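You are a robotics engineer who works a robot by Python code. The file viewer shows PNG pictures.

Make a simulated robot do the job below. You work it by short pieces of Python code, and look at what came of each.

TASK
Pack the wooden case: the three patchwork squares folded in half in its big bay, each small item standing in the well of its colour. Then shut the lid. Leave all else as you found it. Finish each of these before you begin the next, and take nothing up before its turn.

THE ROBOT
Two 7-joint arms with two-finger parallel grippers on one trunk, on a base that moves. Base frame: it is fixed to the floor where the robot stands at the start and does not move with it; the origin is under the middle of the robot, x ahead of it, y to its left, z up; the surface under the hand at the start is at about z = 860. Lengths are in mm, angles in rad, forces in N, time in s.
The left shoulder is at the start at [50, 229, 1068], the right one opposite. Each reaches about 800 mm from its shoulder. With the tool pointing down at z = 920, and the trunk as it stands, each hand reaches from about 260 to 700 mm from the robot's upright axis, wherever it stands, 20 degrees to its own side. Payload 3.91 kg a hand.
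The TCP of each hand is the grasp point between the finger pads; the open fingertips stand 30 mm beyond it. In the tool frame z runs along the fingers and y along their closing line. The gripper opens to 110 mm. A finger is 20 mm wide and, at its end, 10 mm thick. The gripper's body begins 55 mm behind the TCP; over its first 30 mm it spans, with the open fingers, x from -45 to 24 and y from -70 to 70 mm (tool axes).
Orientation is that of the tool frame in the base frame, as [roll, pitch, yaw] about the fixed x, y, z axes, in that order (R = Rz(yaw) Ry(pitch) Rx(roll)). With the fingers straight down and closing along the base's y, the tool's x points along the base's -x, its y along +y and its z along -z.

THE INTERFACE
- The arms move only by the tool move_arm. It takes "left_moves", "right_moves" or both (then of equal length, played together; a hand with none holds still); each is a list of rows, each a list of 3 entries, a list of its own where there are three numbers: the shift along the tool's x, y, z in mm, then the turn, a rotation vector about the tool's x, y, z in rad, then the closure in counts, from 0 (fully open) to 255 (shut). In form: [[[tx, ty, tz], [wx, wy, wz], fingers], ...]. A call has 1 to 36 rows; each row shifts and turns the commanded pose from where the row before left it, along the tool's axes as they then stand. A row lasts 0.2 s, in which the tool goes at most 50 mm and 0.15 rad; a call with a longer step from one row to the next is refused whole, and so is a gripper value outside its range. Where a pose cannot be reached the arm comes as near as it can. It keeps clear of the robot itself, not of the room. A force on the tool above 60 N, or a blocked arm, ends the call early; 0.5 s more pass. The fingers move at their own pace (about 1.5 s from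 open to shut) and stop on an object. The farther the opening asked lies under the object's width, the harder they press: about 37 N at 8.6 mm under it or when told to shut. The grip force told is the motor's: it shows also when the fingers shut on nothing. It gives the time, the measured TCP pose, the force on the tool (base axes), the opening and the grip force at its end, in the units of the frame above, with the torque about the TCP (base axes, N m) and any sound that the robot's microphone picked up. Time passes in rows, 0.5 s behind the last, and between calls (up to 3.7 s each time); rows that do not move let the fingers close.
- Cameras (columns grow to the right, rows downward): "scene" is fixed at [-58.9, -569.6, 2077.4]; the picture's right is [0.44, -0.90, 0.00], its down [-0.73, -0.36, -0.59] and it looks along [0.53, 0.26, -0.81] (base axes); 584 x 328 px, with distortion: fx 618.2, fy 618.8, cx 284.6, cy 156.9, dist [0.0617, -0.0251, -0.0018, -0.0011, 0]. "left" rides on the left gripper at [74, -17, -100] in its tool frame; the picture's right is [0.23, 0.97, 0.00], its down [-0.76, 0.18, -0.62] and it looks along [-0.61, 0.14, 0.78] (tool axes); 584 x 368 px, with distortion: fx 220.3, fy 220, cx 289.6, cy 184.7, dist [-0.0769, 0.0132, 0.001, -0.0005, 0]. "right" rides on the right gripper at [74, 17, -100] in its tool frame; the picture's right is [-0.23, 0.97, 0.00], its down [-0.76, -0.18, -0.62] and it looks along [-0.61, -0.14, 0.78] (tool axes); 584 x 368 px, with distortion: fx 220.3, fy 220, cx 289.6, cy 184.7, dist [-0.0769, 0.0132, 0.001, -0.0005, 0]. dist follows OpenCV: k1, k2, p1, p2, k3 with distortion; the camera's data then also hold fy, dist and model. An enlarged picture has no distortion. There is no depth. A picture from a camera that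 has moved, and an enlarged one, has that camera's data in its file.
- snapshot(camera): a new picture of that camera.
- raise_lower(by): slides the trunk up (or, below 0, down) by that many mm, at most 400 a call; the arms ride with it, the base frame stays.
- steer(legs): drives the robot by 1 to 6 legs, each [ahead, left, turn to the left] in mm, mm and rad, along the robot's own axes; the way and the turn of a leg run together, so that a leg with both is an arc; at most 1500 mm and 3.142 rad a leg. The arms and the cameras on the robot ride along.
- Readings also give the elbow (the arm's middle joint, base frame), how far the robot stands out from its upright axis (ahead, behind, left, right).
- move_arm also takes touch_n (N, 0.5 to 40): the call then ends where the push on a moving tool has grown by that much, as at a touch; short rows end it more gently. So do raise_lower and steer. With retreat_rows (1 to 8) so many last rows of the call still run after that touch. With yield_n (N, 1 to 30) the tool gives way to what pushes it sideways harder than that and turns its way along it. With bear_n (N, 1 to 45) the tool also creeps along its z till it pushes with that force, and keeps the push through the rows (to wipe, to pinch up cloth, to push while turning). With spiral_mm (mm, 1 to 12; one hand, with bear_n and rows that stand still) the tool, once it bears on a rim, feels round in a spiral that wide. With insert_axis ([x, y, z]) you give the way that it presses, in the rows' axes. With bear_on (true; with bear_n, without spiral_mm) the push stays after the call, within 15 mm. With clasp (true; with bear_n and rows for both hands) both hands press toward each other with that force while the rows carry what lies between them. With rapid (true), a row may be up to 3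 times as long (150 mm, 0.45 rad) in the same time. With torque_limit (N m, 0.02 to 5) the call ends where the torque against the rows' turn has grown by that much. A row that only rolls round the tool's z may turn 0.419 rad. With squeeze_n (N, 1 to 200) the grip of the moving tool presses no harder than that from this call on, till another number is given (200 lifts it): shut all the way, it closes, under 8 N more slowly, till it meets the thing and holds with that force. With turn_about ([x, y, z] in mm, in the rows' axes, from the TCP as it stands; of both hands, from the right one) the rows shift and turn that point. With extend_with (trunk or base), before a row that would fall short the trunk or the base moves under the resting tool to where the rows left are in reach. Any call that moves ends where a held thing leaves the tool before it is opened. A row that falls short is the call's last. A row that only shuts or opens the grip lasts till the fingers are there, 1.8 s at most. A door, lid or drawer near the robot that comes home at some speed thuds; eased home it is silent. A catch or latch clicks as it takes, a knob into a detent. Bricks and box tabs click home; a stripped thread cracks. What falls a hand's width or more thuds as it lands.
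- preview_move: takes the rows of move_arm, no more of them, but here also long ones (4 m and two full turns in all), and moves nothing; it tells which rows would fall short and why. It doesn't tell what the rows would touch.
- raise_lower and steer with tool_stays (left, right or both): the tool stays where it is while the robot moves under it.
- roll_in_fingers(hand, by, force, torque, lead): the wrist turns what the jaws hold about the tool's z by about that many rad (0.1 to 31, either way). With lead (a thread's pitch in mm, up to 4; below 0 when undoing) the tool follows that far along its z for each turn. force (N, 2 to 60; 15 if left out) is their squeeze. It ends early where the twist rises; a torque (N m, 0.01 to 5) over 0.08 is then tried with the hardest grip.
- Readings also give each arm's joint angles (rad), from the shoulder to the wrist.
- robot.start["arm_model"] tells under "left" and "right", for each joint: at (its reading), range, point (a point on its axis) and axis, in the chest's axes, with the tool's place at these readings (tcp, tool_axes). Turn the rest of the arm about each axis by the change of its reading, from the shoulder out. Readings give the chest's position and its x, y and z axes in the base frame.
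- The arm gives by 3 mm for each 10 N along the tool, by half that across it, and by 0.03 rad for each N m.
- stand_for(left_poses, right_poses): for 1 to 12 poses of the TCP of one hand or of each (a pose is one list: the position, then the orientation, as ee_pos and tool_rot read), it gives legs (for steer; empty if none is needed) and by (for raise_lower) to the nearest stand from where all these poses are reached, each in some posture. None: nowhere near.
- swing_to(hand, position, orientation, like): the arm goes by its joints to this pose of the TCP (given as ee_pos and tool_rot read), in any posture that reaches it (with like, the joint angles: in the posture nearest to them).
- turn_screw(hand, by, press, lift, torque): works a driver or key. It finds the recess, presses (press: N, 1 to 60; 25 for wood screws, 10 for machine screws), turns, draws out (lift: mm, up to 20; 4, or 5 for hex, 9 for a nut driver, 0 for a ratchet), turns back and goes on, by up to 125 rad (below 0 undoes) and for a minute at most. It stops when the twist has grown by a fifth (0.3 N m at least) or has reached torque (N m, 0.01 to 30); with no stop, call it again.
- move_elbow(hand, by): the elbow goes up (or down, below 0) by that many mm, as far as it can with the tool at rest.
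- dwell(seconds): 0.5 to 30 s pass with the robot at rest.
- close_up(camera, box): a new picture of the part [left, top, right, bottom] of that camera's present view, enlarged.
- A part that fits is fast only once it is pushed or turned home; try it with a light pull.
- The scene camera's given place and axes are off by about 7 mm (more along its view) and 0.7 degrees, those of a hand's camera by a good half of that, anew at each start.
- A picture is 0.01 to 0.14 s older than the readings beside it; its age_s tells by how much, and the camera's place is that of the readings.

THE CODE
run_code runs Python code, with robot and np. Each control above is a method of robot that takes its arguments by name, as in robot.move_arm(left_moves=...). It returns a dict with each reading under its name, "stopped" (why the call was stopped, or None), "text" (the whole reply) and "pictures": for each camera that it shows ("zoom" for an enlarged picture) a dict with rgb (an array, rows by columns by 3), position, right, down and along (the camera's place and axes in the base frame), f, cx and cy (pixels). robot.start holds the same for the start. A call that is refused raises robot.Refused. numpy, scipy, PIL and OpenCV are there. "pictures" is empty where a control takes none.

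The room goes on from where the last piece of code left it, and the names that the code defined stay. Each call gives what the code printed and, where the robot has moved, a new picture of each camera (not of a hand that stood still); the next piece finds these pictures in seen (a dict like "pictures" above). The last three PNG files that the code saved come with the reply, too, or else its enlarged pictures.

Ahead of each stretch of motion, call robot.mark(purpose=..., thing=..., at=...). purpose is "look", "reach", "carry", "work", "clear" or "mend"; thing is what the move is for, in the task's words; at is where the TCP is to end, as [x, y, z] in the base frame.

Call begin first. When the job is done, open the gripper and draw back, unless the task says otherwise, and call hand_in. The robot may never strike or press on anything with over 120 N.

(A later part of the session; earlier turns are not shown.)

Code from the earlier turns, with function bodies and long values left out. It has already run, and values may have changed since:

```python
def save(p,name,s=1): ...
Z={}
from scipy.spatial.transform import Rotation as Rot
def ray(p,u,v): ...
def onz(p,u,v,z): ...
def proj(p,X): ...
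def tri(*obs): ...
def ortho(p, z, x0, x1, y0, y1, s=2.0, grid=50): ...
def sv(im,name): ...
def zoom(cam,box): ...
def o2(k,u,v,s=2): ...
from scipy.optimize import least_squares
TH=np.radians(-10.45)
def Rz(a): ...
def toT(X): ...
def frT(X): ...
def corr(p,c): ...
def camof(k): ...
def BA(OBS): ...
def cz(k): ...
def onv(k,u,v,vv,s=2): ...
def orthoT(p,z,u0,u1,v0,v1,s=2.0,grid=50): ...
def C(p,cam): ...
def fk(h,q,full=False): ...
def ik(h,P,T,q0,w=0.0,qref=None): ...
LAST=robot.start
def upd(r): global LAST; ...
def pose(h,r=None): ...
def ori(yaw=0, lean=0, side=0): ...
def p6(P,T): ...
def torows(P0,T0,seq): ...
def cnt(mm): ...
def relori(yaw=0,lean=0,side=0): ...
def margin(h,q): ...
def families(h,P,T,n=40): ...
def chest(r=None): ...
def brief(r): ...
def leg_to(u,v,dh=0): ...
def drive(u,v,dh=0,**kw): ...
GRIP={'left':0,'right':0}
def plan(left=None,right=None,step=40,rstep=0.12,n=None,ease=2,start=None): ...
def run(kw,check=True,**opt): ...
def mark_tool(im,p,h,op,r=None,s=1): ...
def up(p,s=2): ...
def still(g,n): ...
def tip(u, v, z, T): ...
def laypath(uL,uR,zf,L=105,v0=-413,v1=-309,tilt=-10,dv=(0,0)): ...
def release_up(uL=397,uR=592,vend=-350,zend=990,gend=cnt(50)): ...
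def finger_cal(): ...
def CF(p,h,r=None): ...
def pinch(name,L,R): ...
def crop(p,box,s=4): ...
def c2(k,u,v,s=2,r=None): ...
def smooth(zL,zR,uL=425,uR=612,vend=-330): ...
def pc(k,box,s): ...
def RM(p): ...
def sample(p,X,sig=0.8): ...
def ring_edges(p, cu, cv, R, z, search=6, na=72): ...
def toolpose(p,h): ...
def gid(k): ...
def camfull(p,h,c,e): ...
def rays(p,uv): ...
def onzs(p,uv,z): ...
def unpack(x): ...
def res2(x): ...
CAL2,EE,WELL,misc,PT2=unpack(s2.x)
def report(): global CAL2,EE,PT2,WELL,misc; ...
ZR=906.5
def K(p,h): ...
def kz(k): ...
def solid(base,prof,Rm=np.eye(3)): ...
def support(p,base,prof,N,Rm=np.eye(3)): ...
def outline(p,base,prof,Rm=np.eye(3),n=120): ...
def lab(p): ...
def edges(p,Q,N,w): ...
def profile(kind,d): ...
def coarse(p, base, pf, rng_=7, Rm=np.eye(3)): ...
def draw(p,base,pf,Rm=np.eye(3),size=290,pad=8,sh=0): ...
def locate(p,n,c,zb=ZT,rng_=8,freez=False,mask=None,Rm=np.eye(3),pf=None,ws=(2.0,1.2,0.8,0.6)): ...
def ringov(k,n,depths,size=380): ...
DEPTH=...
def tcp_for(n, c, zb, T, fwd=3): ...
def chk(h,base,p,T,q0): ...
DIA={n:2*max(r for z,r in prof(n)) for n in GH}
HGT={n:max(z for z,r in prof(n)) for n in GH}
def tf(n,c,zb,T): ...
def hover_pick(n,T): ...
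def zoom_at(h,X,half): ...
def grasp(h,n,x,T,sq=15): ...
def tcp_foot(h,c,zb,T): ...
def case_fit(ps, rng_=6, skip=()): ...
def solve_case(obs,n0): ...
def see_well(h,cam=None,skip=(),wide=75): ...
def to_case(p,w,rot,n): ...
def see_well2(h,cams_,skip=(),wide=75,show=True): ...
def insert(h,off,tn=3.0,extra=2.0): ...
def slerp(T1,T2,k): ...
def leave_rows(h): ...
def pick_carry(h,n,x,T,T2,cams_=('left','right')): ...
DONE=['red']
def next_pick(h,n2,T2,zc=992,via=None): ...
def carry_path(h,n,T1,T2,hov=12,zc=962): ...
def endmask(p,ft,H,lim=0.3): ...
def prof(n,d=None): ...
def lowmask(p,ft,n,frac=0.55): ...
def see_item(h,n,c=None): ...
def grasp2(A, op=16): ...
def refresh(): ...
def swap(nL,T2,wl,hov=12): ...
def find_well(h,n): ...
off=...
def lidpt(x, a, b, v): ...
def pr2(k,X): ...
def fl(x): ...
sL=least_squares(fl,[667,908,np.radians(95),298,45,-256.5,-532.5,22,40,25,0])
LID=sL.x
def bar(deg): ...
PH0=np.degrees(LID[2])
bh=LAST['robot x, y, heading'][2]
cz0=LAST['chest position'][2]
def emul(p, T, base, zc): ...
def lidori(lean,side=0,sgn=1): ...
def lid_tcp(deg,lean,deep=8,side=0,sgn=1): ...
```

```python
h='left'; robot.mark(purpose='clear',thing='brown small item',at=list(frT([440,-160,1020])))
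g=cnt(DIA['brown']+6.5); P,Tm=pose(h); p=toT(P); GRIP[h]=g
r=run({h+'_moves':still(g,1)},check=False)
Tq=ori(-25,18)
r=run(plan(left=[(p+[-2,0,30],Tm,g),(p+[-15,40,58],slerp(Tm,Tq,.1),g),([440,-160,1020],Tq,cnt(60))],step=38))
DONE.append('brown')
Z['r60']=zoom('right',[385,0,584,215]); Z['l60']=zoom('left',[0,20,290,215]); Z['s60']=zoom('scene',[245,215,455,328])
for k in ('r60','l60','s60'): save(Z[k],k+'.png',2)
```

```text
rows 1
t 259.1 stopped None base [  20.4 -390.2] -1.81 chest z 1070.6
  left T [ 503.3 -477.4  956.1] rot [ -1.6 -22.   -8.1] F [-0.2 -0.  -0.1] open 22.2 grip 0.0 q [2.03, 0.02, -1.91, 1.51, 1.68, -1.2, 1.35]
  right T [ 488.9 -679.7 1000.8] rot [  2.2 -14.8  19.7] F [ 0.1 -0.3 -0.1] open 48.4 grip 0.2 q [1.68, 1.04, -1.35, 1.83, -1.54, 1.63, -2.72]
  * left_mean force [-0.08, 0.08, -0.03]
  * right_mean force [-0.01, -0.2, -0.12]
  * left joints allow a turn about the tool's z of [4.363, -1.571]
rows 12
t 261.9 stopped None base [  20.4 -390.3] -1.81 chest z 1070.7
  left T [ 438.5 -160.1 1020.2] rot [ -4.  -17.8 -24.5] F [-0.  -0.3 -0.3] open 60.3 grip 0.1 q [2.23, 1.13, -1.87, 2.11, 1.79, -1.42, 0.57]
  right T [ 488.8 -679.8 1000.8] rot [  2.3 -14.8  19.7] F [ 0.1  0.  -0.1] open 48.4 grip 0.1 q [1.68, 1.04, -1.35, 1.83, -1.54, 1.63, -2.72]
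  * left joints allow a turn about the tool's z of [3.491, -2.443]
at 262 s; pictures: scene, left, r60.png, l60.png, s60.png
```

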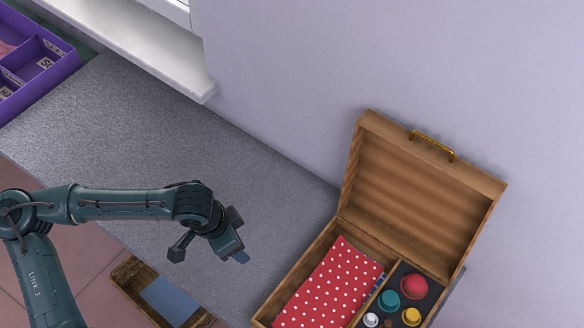

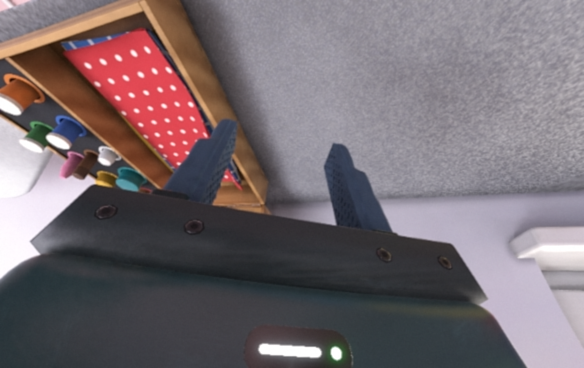

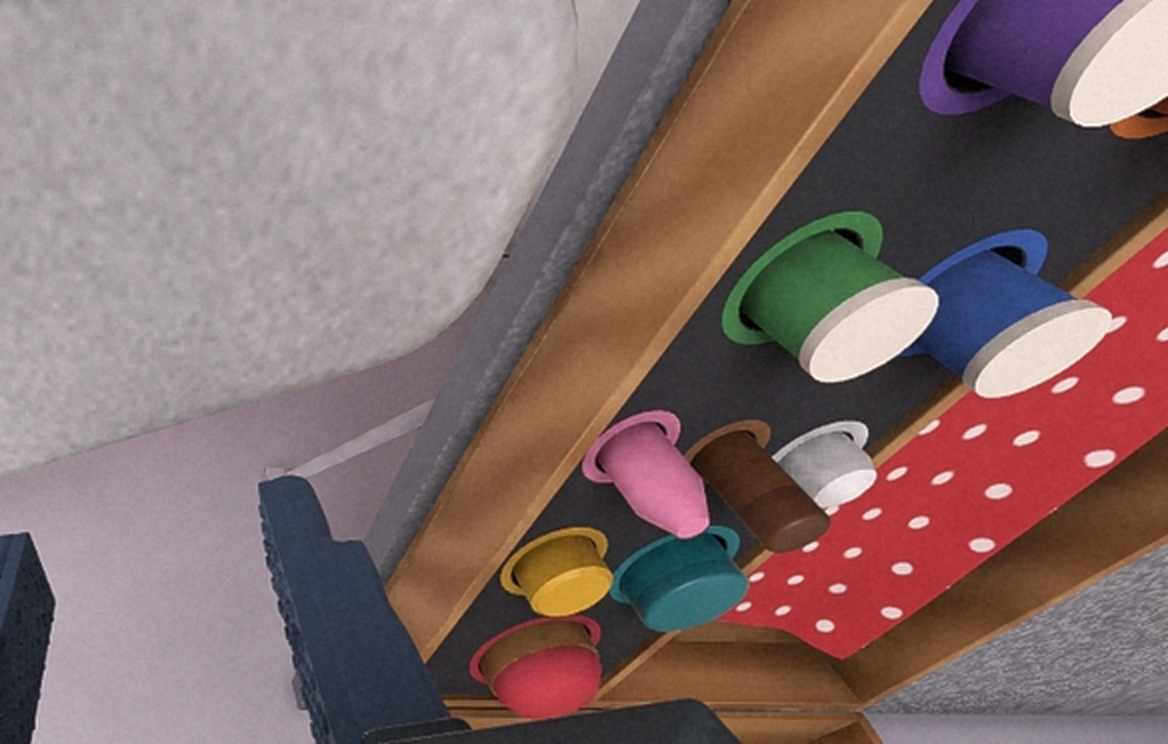

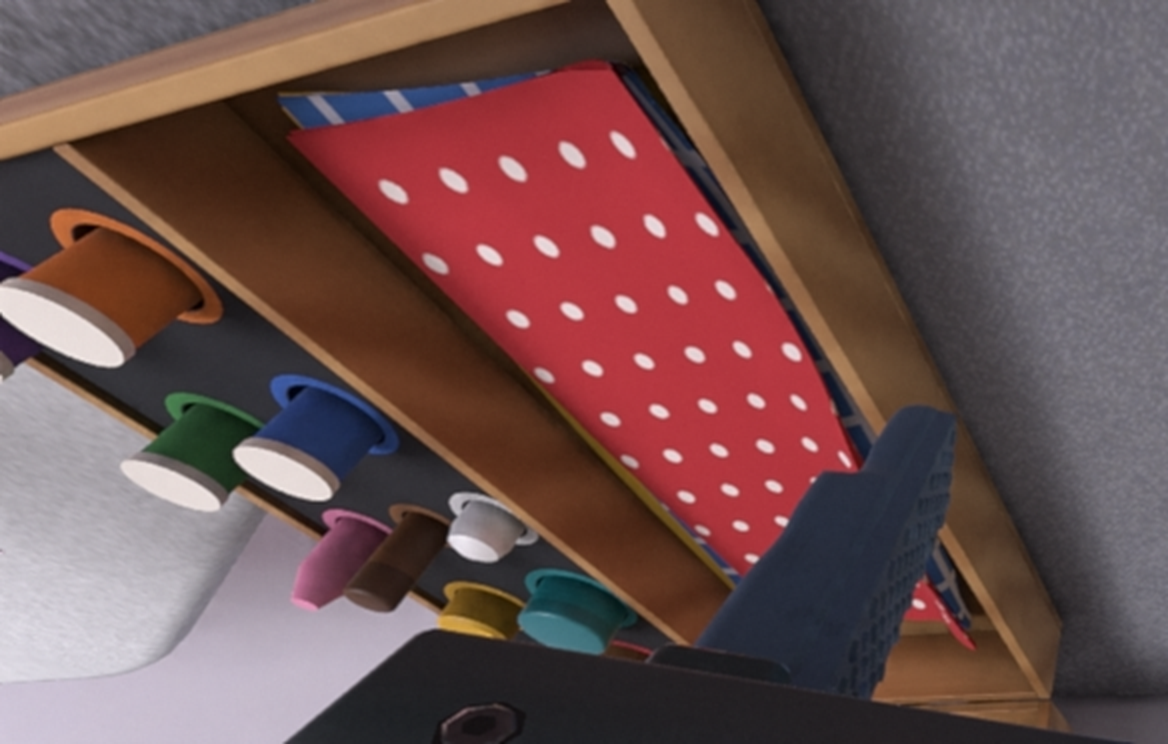

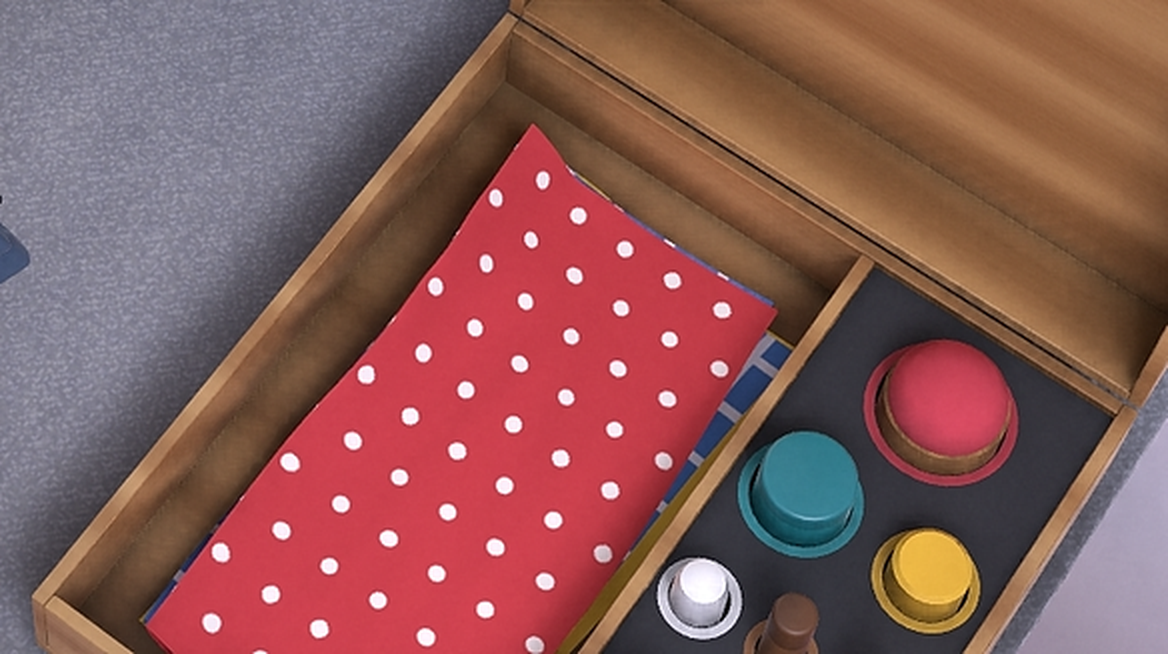

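```python
def to_case_all(cam,k_list):
    ps=[K(Z[k],cam) for k in k_list]; obs=[o for o in case_fit(ps,rng_=8) if len(o[2])>=24]; w,rot,e=solve_case(obs,'brown')
    print(cam,[(o[1],len(o[2])) for o in obs],w,rot,round(e,2)); return w,rot
Z['r61']=zoom('right',[415,40,584,175]); Z['l61']=zoom('left',[0,65,150,195]); Z['s61']=zoom('scene',[352,268,450,328])
wr=to_case_all('right',['r61']); wl_=to_case_all('left',['l61'])
CR=to_case(K(Z['r61'],'right'),*wr,'brown'); CL=to_case(K(Z['l61'],'left'),*wl_,'brown'); ims=[]
for n in ('brown','pink','green','blue','orange','white'):
    V=[]; x=np.r_[WELL[n][:2],ZR-12]; pf=prof(n)
    for w in (2,1,0.6):
        V=[]
        for q in (CR,CL):
            a=proj(q,frT(x)); b=proj(q,frT(x+[0,0,HGT[n]])); d=(b-a)/np.linalg.norm(b-a); Q,N=outline(q,frT(x),pf); k=(N@d>0.15); mm=q['f']/np.linalg.norm(frT(x)-q['position'])
            E,N=edges(q,Q[k],N[k],max(2.5,w*mm)); V.append((q,E,N,mm))
        x=least_squares(lambda y:np.concatenate([((E*N).sum(1)-support(q,frT(y),pf,N))/mm for q,E,N,mm in V if len(E)]+[(y[:2]-WELL[n][:2])/8]),x,loss='cauchy',f_scale=0.3).x
    print(n,'off',(x-np.r_[WELL[n][:2],ZR]).round(1),'top',round(x[2]+HGT[n],1)); ims.append(np.vstack([draw(CR,frT(x),pf,size=190),draw(CL,frT(x),pf,size=190)]))
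sv(np.hstack(ims),'i.png')
X,e=tri((kz('s60'),533/2,124/2),(to_case(K(Z['r60'],'right'),*wr,'brown'),840/2,660/2),(to_case(K(Z['l60'],'left'),*wl_,'brown'),975/2,651/2)); print('red corner',toT(X),e)
f=lambda b:pr2('sl',lidpt(LID,LID[3],b,LID[5]-7))
print([(b,f(b).round(0).tolist()) for b in (37,38,39,40,41)])
```

```text
right [('teal', 36), ('yellow', 52), ('white', 33), ('brown', 33), ('pink', 47), ('blue', 33), ('green', 53)] [ 508.7 -479.6  904.5] [-0.   0.5  0.3] 0.05
left [('teal', 32), ('yellow', 31), ('white', 36), ('brown', 32), ('pink', 33), ('blue', 53), ('green', 29), ('orange', 55)] [ 511.8 -476.5  905.3] [ 0.2  0.2 -0. ] 0.06
brown off [ -0.3   0.7 -12.7] top 946.4
pink off [ -0.1  -0.  -11.6] top 943.9
green off [ -0.1  -0.3 -11.1] top 934.0
blue off [  0.9  -0.  -10.9] top 934.2
orange off [  0.4   0.3 -10.5] top 934.6
white off [ -0.3   0.3 -11. ] top 922.4
red corner [ 637.9 -289.1  897.1] [0.6 0.3 0.5]
[(37, [546.0, 142.0]), (38, [549.0, 139.0]), (39, [552.0, 135.0]), (40, [555.0, 132.0]), (41, [558.0, 129.0])]
at 262 s; pictures: i.png
```

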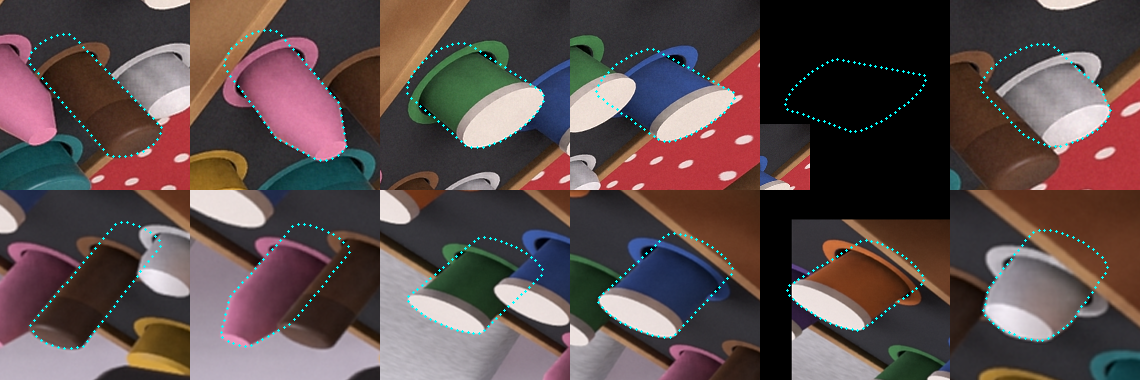

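```python
pg,TG=lid_tcp(PH0,42,deep=8)
robot.mark(purpose='reach',thing='lid handle',at=list(frT(pg)))
r=brief(robot.raise_lower(by=200))
r=drive(-15,-292)
P,Tm=pose('right'); pp,_=lid_tcp(PH0,42,deep=-24)
kw=plan(right=[([585,-450,1275],slerp(Tm,TG,.75),cnt(36)),(pp,TG,cnt(28))],step=38,rstep=0.135)
r=run(kw)
Z['r62']=zoom('right',[150,30,430,230]); Z['s62']=zoom('scene',[370,100,500,190]); Z['l62']=zoom('left',[0,120,300,368])
save(Z['r62'],'r62.png',2); save(Z['s62'],'s62.png',2)
```

```text
t 264.8 stopped None base [  20.5 -390.3] -1.81 chest z 1270.1
  left T [ 439.1 -160.3 1219.6] rot [ -3.8 -17.7 -24.4] F [-0.4  0.4 -0.1] open 60.3 grip 0.1 q [2.25, 1.12, -1.9, 2.11, 1.8, -1.41, 0.57]
  right T [ 489.  -679.7 1199.8] rot [  2.2 -14.8  19.7] F [ 0.2 -0.2 -0.2] open 48.4 grip 0.1 q [1.68, 1.04, -1.35, 1.83, -1.54, 1.63, -2.72]
t 266.6 stopped None base [ -20.4 -294. ] 0.19 chest z 1270.2
  left T [ 395.   -49.7 1220.2] rot [ -3.6 -17.8 -22.7] F [-0.1 -0.  -0.2] open 60.3 grip 0.1 q [2.25, 1.12, -1.9, 2.11, 1.8, -1.41, 0.57]
  right T [ 461.1 -567.  1200.9] rot [  2.4 -14.8  21.5] F [-0.1 -0.1  0.1] open 48.4 grip 0.0 q [1.68, 1.04, -1.34, 1.83, -1.54, 1.63, -2.72]
rows 17
t 270.5 stopped None base [ -20.6 -293.8] 0.19 chest z 1270.0
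  left T [ 395.   -49.9 1220.4] rot [ -3.6 -17.8 -22.7] F [-0.2 -0.  -0.4] open 60.3 grip 0.0 q [2.25, 1.12, -1.9, 2.11, 1.8, -1.41, 0.57]
  right T [ 686.9 -395.6 1264.6] rot [ 32.8 -32.9 -85.5] F [ 0.3 -0.5 -0.4] open 28.6 grip 0.0 q [1.74, 0.24, -1.39, 0.97, -2.06, 1.3, -0.82]
  * right joints allow a turn about the tool's z of [4.189, -2.094]
at 270 s; pictures: scene, right, left, r62.png, s62.png
```

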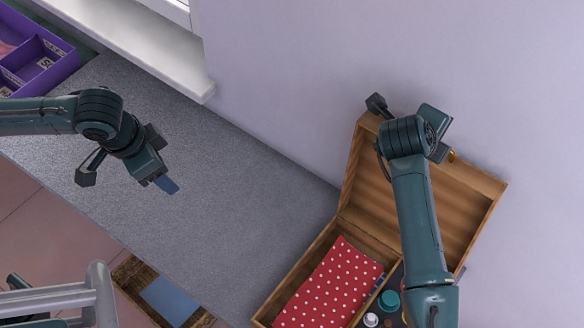

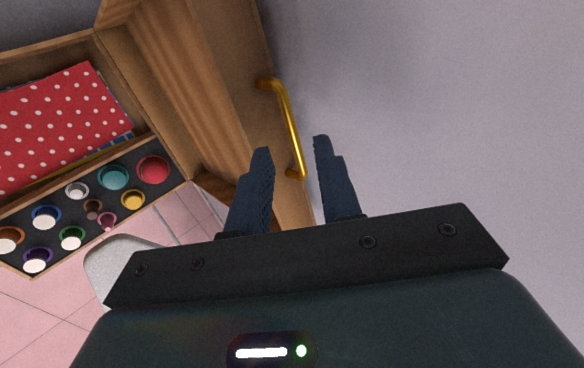

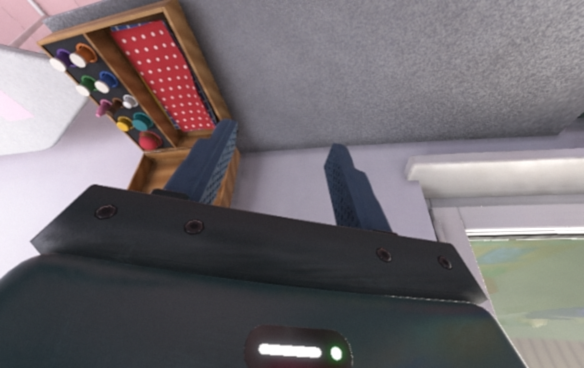

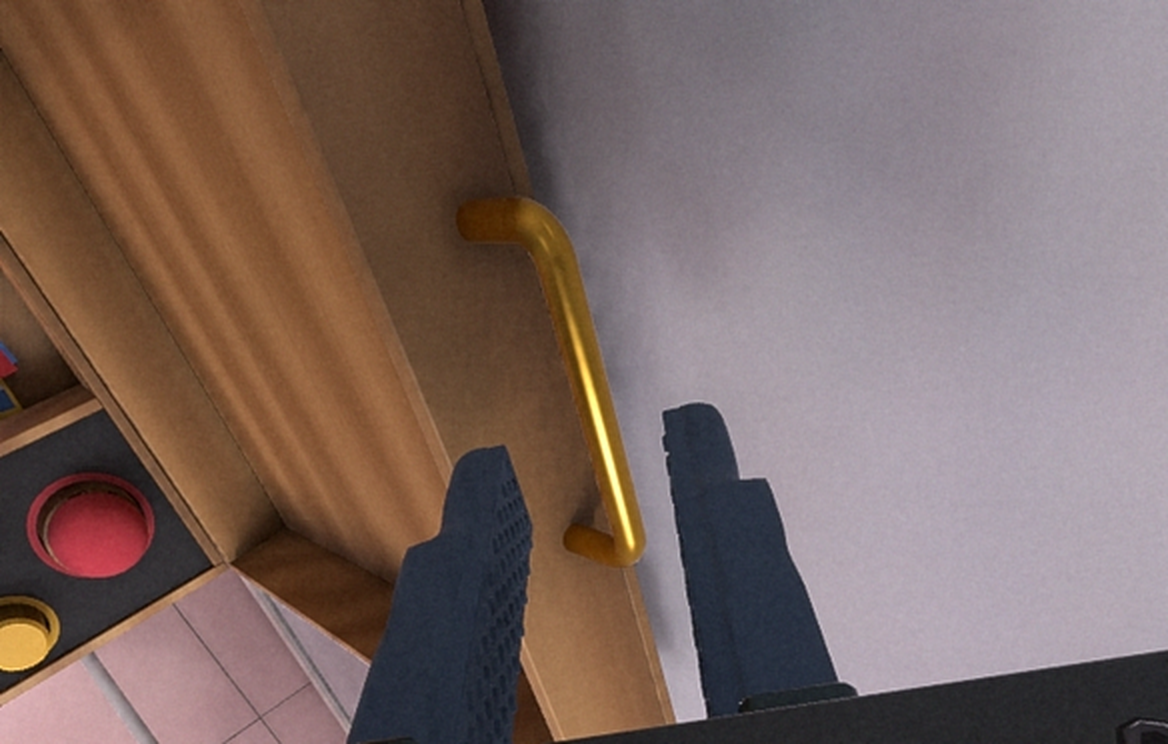

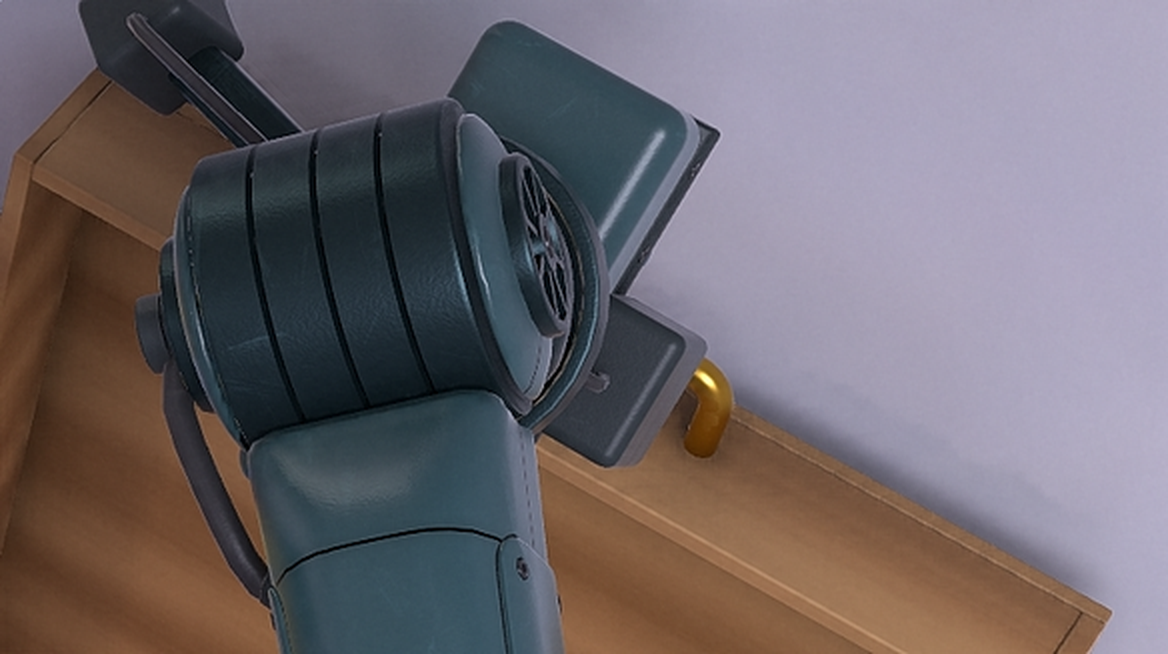

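```python
q62=K(Z['r62'],'right')
def pq(X): return (proj(q62,frT(X))+.5)*2-.5
def linres(A,B,pts):
    a,b=pq(A),pq(B); n=np.array([-(b-a)[1],(b-a)[0]]); n/=np.linalg.norm(n); return [(np.array(p_)-a)@n/2 for p_ in pts]
vc=(LID[5]+LID[6])/2
def fh(y):
    sh=y[:3]; s_,d,D,yw=y[3:]; L=LID[3]; F=lambda a,b,v:lidpt(LID,a,b,v)+sh+[-yw*(v-vc),0,0]; r=[]
    r+=list((pq(F(L,d,vc+LID[8]))-[466,222])/3)+list((pq(F(L,d,vc-LID[8]))-[572,541])/3)
    r+=linres(F(L+s_,d,vc+20),F(L+s_,d,vc-20),[(563,290),(596,410),(625,515)])
    r+=linres(F(L,0,vc+50),F(L,0,vc-50),[(262,0),(445,455)])+linres(F(L,D,vc+50),F(L,D,vc-50),[(482,0),(525,180),(672,715)])
    r+=list((pq(F(L+s_,d,vc+LID[8]))-[540,215])/8)+list((pq(F(L+s_,d,vc-LID[8]))-[633,556])/8)
    return np.array(r+[(s_-22)/1.5,(d-26)/1,(D-43)/1,yw/0.01])
sh_=least_squares(fh,[0,0,0,22,26,43,0]); print(sh_.x.round(2).tolist(),sh_.fun.round(1))
x=LID.copy(); BAR=lidpt(x,x[3]+sh_.x[3],sh_.x[4],vc)+sh_.x[:3]; P,Tm=pose('right'); print('bar',BAR,'in tool',Tm.T@(frT(BAR)-P))
Z['r63']=zoom('right',[0,140,200,290]); w,rot=to_case_all('right',['r63']); print(w-np.r_[WELL['brown'][:2],ZR])
print('pos', robot.preview_move(right_moves=torows(P,Tm,[(frT(lid_tcp(d,42)[0]),TG,200) for d in (PH0,85,75,65,55,45,35,25,15,7,0)]))['text'])
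save(Z['r63'],'r63.png',2)
```

```text
[-0.51, 2.75, 3.29, 22.22, 24.86, 42.5, 0.01] [ 1.2 -0.3 -0.5 -0.7  0.7 -0.2 -1.  -0.9  0.4 -0.7  1.6 -0.9  0.8  0.5  0.2  0.7  0.1 -1.1 -0.5  1.1]
bar [ 720.6 -392.5 1228.6] in tool [ 3.1  1.  49.2]
right [('red', 56), ('teal', 48), ('yellow', 53), ('white', 67), ('brown', 52), ('pink', 56), ('blue', 43), ('green', 46), ('orange', 45), ('purple', 44)] [ 518.8 -480.   906.2] [-0.4 -0.8  0.4] 0.05
[ 6.4 -2.2 -0.3]
pos every row is in reach
at 270 s; pictures: scene, r63.png
```

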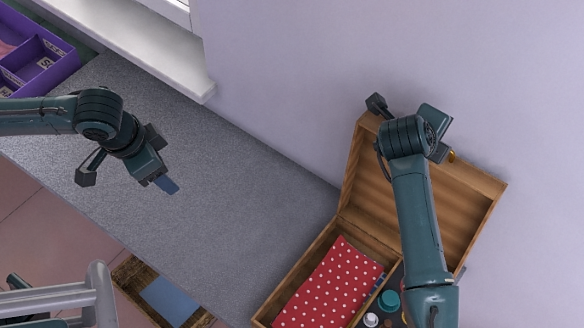

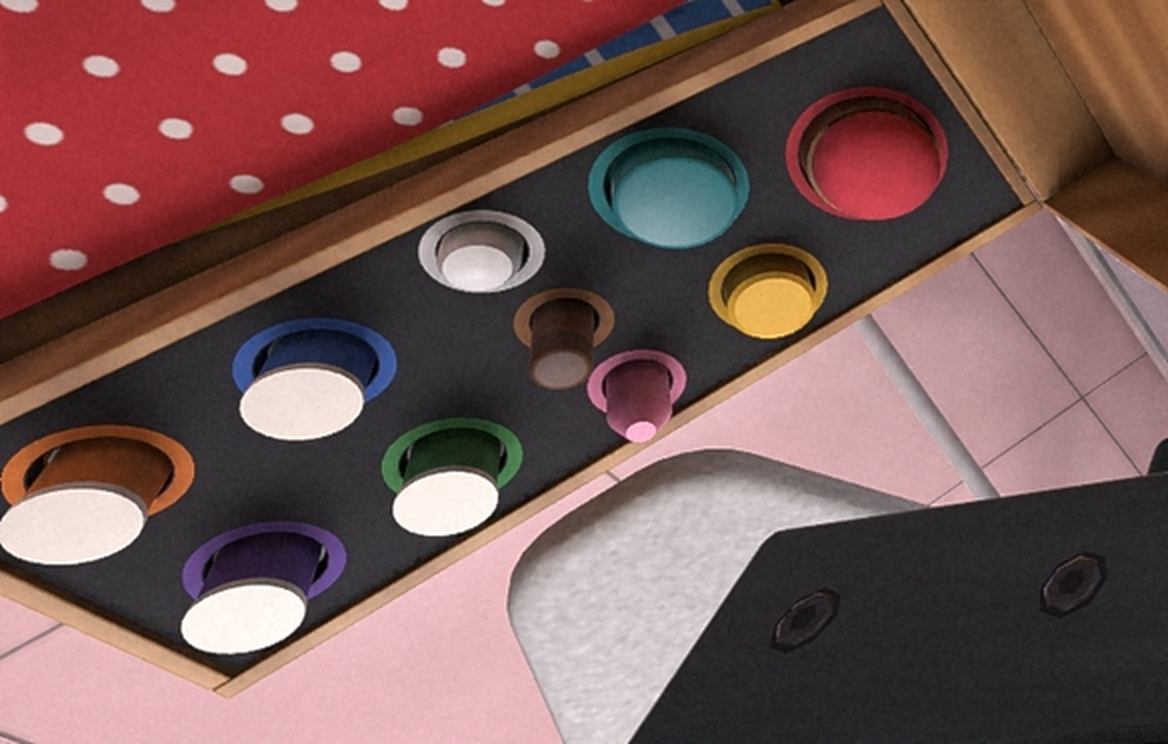

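```python
OFF0=BAR-bar(PH0); OFF1=np.array([-2.0,OFF0[1],-1.5])
def arc_pt(deg,deep=9,corr_=np.zeros(3)):
    k=1-deg/PH0; return lid_tcp(deg,42,deep=deep)[0]+OFF0*(1-k)+OFF1*k+corr_
gl=cnt(11)
r=run(plan(right=[(arc_pt(PH0,-4),TG,cnt(24)),(arc_pt(PH0,9),TG,cnt(17))],step=10,ease=1))
r=run({'right_moves':still(gl,1)},check=False)
robot.mark(purpose='work',thing='lid: shut it by its handle',at=list(frT(arc_pt(0))))
if r['stopped'] is None and np.linalg.norm(r['right_force'])<6:
    r=run(plan(right=[(arc_pt(d),TG,gl) for d in np.linspace(PH0,62,9)[1:]],step=20,ease=3))
Z['r64']=zoom('right',[200,60,380,230]); save(Z['r64'],'r64.png',2)
```

```text
rows 4
t 271.6 stopped None base [ -20.6 -293.8] 0.19 chest z 1270.0
  left T [ 395.   -49.9 1220.3] rot [ -3.6 -17.8 -22.7] F [-0.5 -0.1 -0.2] open 60.3 grip 0.0 q [2.25, 1.12, -1.9, 2.11, 1.8, -1.41, 0.57]
  right T [ 705.9 -392.7 1244.4] rot [ 32.7 -32.9 -85.6] F [ 0.3 -0.6 -0.6] open 16.5 grip 0.1 q [1.71, 0.18, -1.4, 0.85, -2.06, 1.23, -0.87]
  * right joints allow a turn about the tool's z of [4.189, -2.094]
rows 1
t 272.2 stopped None base [ -20.6 -293.8] 0.19 chest z 1270.0
  left T [ 394.9  -49.9 1220.3] rot [ -3.6 -17.8 -22.7] F [-0.4  0.1 -0.2] open 60.3 grip 0.1 q [2.25, 1.12, -1.9, 2.11, 1.8, -1.41, 0.57]
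  right T [ 705.8 -392.5 1244.4] rot [ 32.7 -32.9 -85.6] F [ 0.3 -0.5 -0.6] open 11.0 grip 0.0 q [1.71, 0.18, -1.4, 0.85, -2.06, 1.23, -0.87]
  * left_mean force [-0.27, 0.04, -0.15]
  * right_mean force [0.15, -0.38, -0.49]
  * right joints allow a turn about the tool's z of [4.189, -2.094]
rows 13
t 275.3 stopped None base [ -20.6 -293.8] 0.19 chest z 1270.0
  left T [ 394.9  -50.  1220.4] rot [ -3.6 -17.9 -22.7] F [-0.2 -0.  -0.2] open 60.3 grip 0.0 q [2.25, 1.12, -1.9, 2.11, 1.8, -1.41, 0.57]
  right T [ 524.5 -392.1 1220.9] rot [ 33.  -32.8 -85.6] F [ 1.  -0.6  0.8] open 11.0 grip 0.6 q [1.68, 0.57, -1.41, 1.86, -2.12, 1.54, -0.31]
  * right joints allow a turn about the tool's z of [3.84, -2.793]
at 275 s; pictures: scene, right, r64.png
```

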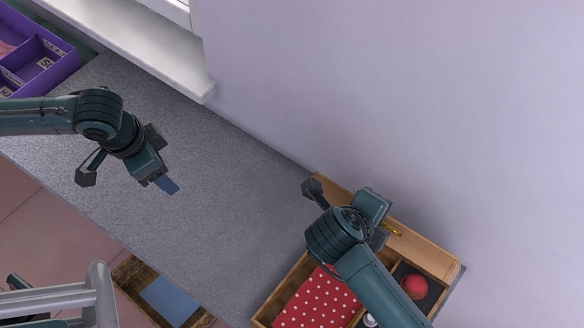

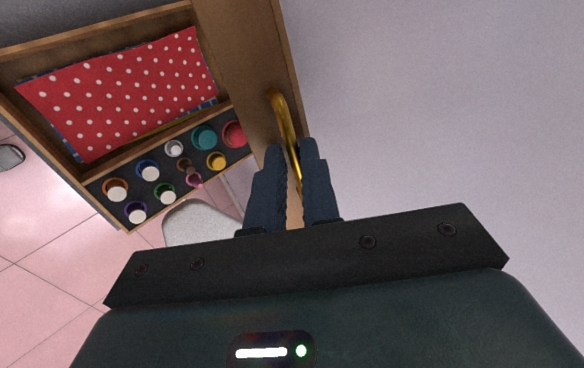

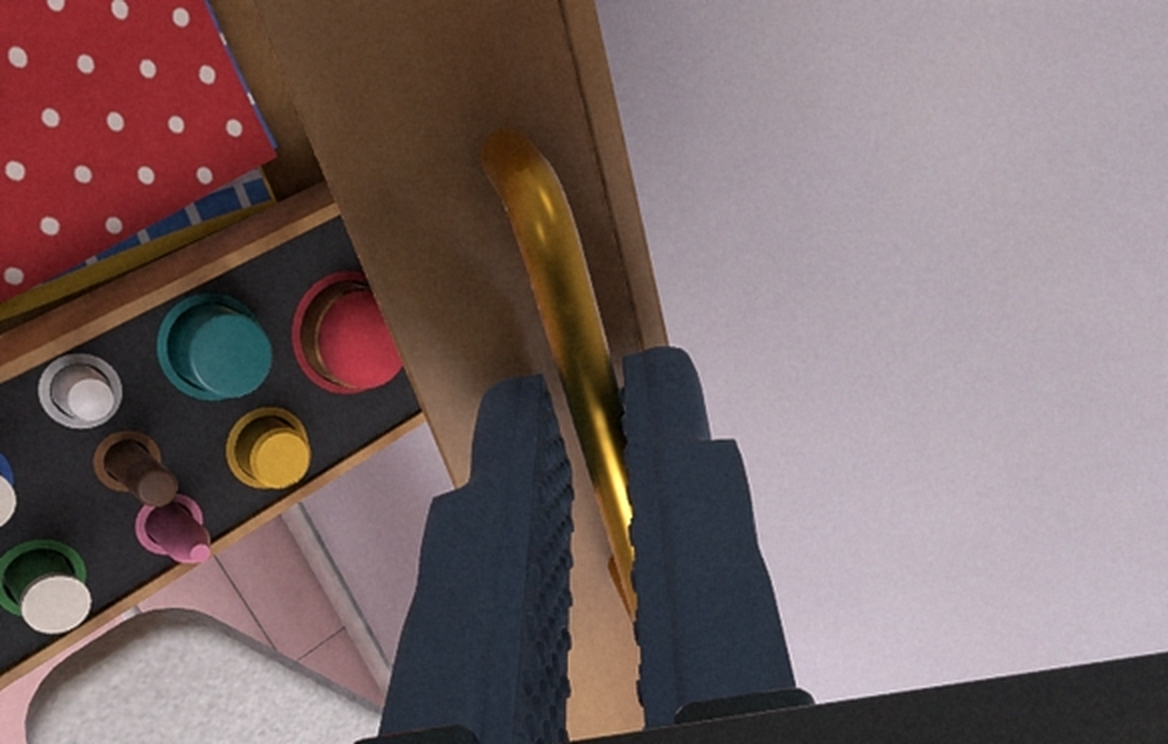

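```python
def bar_in_tool(k,foot,line,deg):
    q=K(Z[k],'right'); P,Tm=pose('right'); x=LID.copy(); x[2]=np.radians(deg); pq_=lambda X:(proj(q,frT(X))+.5)*2-.5
    def f(y):
        F=lambda a,v:lidpt(x,a,24.9,v)+[y[0],OFF0[1],y[1]]
        a,b=pq_(F(LID[3]+22.2,vc+20)),pq_(F(LID[3]+22.2,vc-20)); n=np.array([-(b-a)[1],(b-a)[0]]); n/=np.linalg.norm(n)
        return np.r_[(pq_(F(LID[3],vc+LID[8]))-foot)/4,[(np.array(p_)-a)@n/2 for p_ in line]]
    s=least_squares(f,[0,0]); B=lidpt(x,LID[3]+22.2,24.9,vc)+[s.x[0],OFF0[1],s.x[1]]
    return Tm.T@(frT(B)-P),s.fun
bt,e=bar_in_tool('r64',(507,152),[(562,280),(590,380)],62); print(bt,e)
if abs(bt[2]-21)<4:
    r=run(plan(right=[(arc_pt(d),TG,gl) for d in np.linspace(62,7,12)[1:]],step=20,ease=3))
    Z['r65']=zoom('right',[200,60,380,230]); save(Z['r65'],'r65.png',2)
```

```text
[-0.4  1.  24.1] [ 0.4 -0.1  0.2 -0.4]
rows 19
t 279.5 stopped None base [ -20.6 -293.8] 0.19 chest z 1270.5
  left T [ 395.   -50.  1220.3] rot [ -3.6 -17.8 -22.6] F [-0.3  0.1 -0.2] open 60.3 grip 0.1 q [2.25, 1.12, -1.9, 2.11, 1.8, -1.41, 0.57]
  right T [ 337.2 -391.9  987.3] rot [ 33.2 -32.9 -85.8] F [-0.  -0.5 -0.9] open 11.0 grip 0.4 q [1.23, 0.6, -1.89, 2.39, -2.84, 1.68, 0.31]
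  * right joints allow a turn about the tool's z of [2.618, -4.014]
at 279 s; pictures: scene, right, r65.png
```

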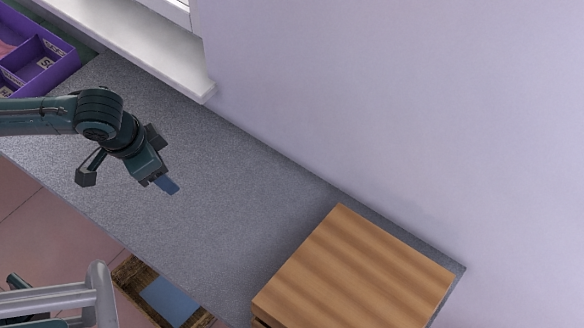

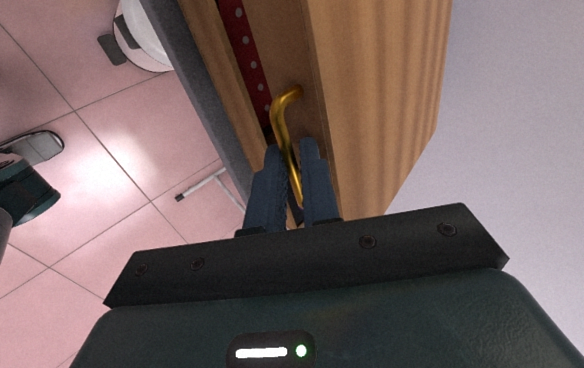

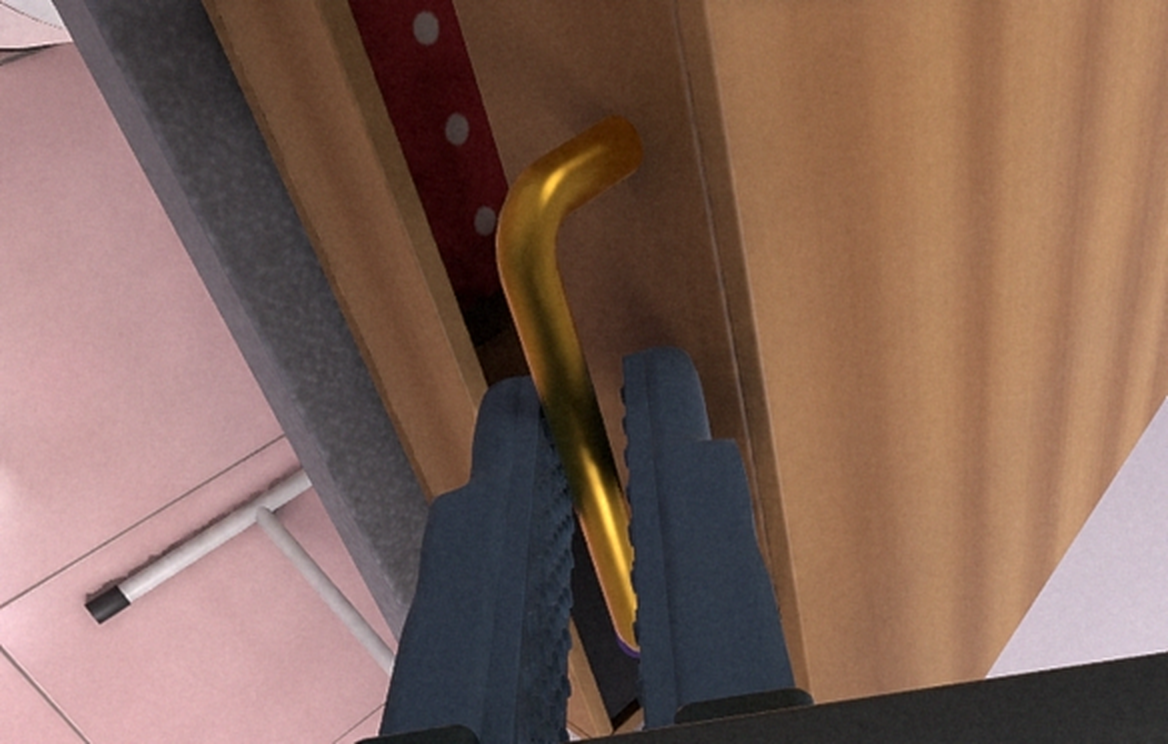

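```python
bt,e=bar_in_tool('r65',(617,145),[(545,320),(580,430),(605,530)],7); print(bt,e)
P,Tm=pose('right'); p0=arc_pt(7)
seq=[(P+frT(arc_pt(d)-p0),Tm,gl) for d in (6.2,5.3,4.4,3.5,2.6,1.8,1.1,0.5,0,-0.4,-0.8,-1.2,-1.6,-2.0,-2.4)]
r=run({'right_moves':torows(P,Tm,seq)},touch_n=4.5)
if r: print([l for l in r['text'].split('\n') if 'sound' in l or 'heard' in l])
Z['r66']=zoom('right',[170,0,380,230]); save(Z['r66'],'r66.png',2)
Z['s66']=zoom('scene',[235,190,480,328]); save(Z['s66'],'s66.png',2)
```

```text
[-0.6 -2.1 19. ] [ 1.  -0.7  0.1 -1.3  0.6]
rows 15
t 282.6 stopped stopped in row 13 (right hand): the force on the tool changed by as much as was asked; the commanded pose now lies on the row's line, as far along as the tool got base [ -20.6 -293.8] 0.19 chest z 1269.6
  left T [ 394.9  -49.9 1220.4] rot [ -3.6 -17.8 -22.6] F [-0.1 -0.2  0. ] open 60.3 grip 0.0 q [2.25, 1.12, -1.9, 2.11, 1.8, -1.41, 0.56]
  right T [ 332.3 -392.2  945. ] rot [ 33.2 -33.1 -85.6] F [ 1.  -0.3  0. ] open 11.0 grip 0.6 q [1.39, 0.46, -2.2, 2.31, -2.86, 1.58, 0.59]
  * right joints allow a turn about the tool's z of [2.443, -4.014]
  * stopped in row 13 (right hand) the force on the tool changed by as much as was asked; the commanded pose now lies on the row's line, as far along as the tool got
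[]
at 283 s; pictures: scene, right, r66.png, s66.png
```

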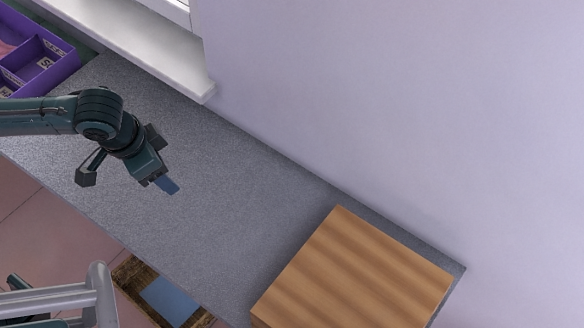

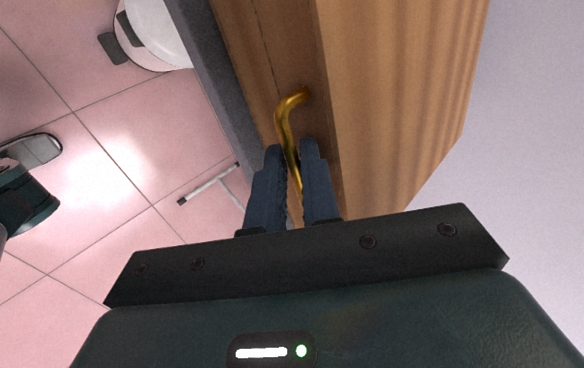

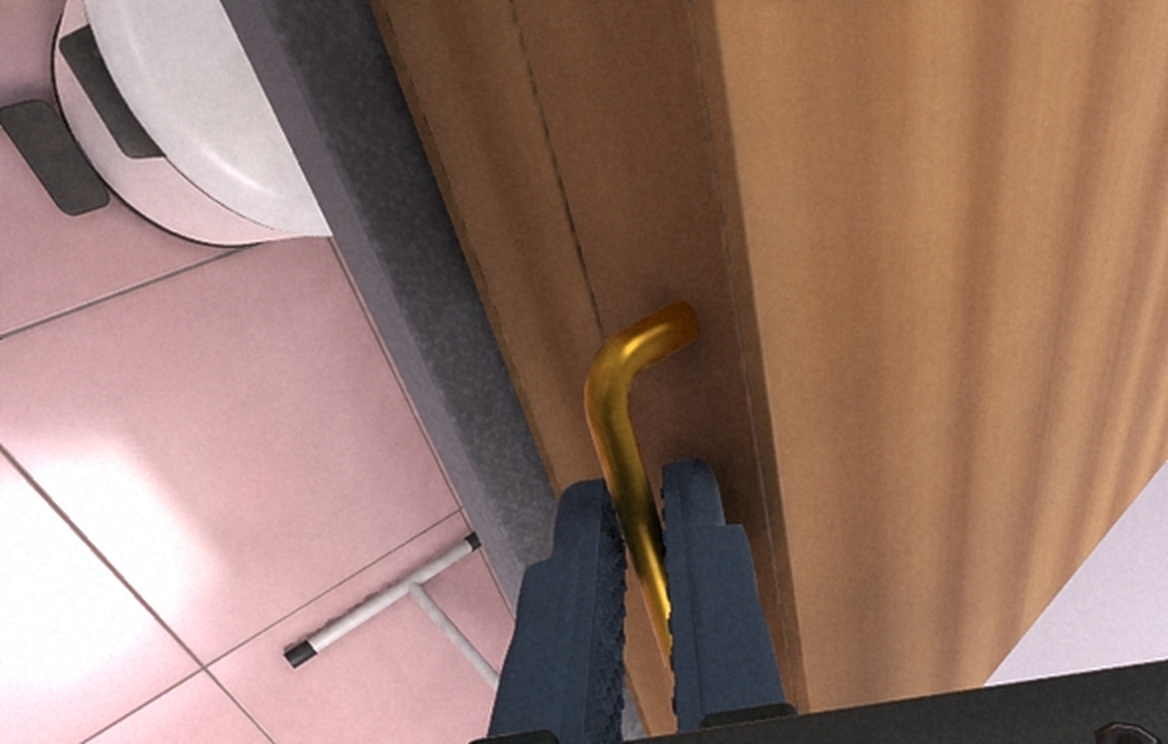

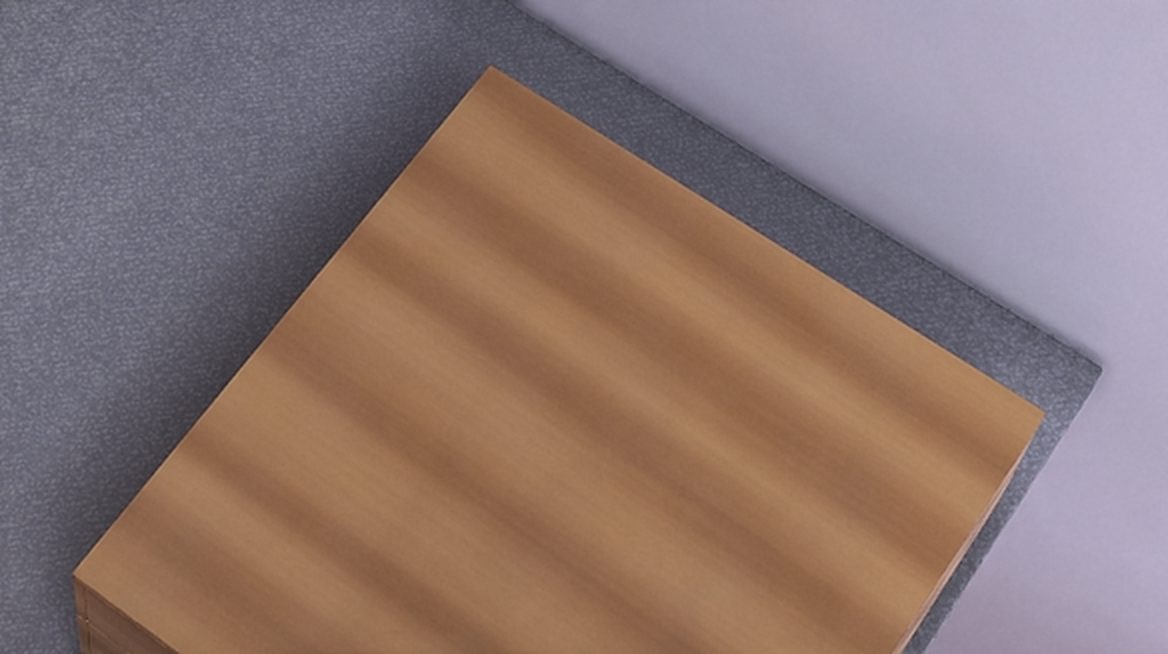

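```python
robot.mark(purpose='clear',thing='lid handle',at=list(frT([345,-470,1100])))
P,Tm=pose('right'); p=toT(P); ax=-toT(Tm[:,2]); nrm=np.array([np.cos(np.radians(42)),0,np.sin(np.radians(42))])
kw=plan(right=[(p+ax*14+nrm*0.8,Tm,gl),(p+ax*30+[0,0,8],Tm,cnt(18)),([318,-410,1025],Tm,cnt(50)),([350,-470,1100],lidori(30),0)],step=20)
r=run(kw)
if r:
    Z['r67']=zoom('right',[100,0,420,230]); Z['s67']=zoom('scene',[235,270,335,328]); Z['l67']=zoom('left',[20,0,260,190])
    for k in ('r67','s67','l67'): save(Z[k],k+'.png',2)
```

```text
PREVIEW: right hand would fall short: row 6, 7, 8, 9, 10 (row 6: joint 4 at its end (1 is at the shoulder); short by 20.0 mm and 0.0 rad; another posture of the arm reaches the last pose; with extend_with the robot looks for a place from which the rows are in reach)
at 283 s; pictures: scene
```

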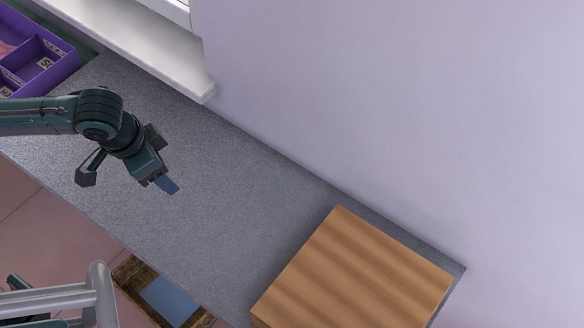

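```python
def tipT(u,v,z,T): return np.array([u,v,z],float)-toT(T[:,2])*30
tp=p-ax*30
W=[(p+ax*13+nrm*0.8,Tm,gl),(p+ax*24+[0,0,5],Tm,cnt(14)),(tipT(tp[0]-14,tp[1],tp[2]+62,lidori(30)),lidori(30),cnt(40)),([395,-392,1085],lidori(12),0)]
kw=plan(right=W,step=20)
r=run(kw)
if r:
    Z['r67']=zoom('right',[100,0,420,230]); Z['s67']=zoom('scene',[235,270,335,328]); Z['l67']=zoom('left',[20,0,260,190])
    for k in ('r67','s67','l67'): save(Z[k],k+'.png',2)
```

```text
rows 11
t 285.2 stopped None base [ -20.6 -293.8] 0.19 chest z 1269.7
  left T [ 394.8  -49.9 1220.4] rot [ -3.6 -17.9 -22.6] F [-0.2  0.1 -0.2] open 60.3 grip 0.0 q [2.25, 1.12, -1.9, 2.11, 1.8, -1.41, 0.57]
  right T [ 395.3 -392.2 1085.3] rot [  8.9  -8.9 -89.5] F [ 0.4 -0.   0. ] open 110.0 grip 0.1 q [1.71, 0.61, -1.72, 2.05, -1.7, 1.43, -0.12]
  * right joints allow a turn about the tool's z of [3.142, -2.793]
at 285 s; pictures: scene, right, r67.png, s67.png, l67.png
```

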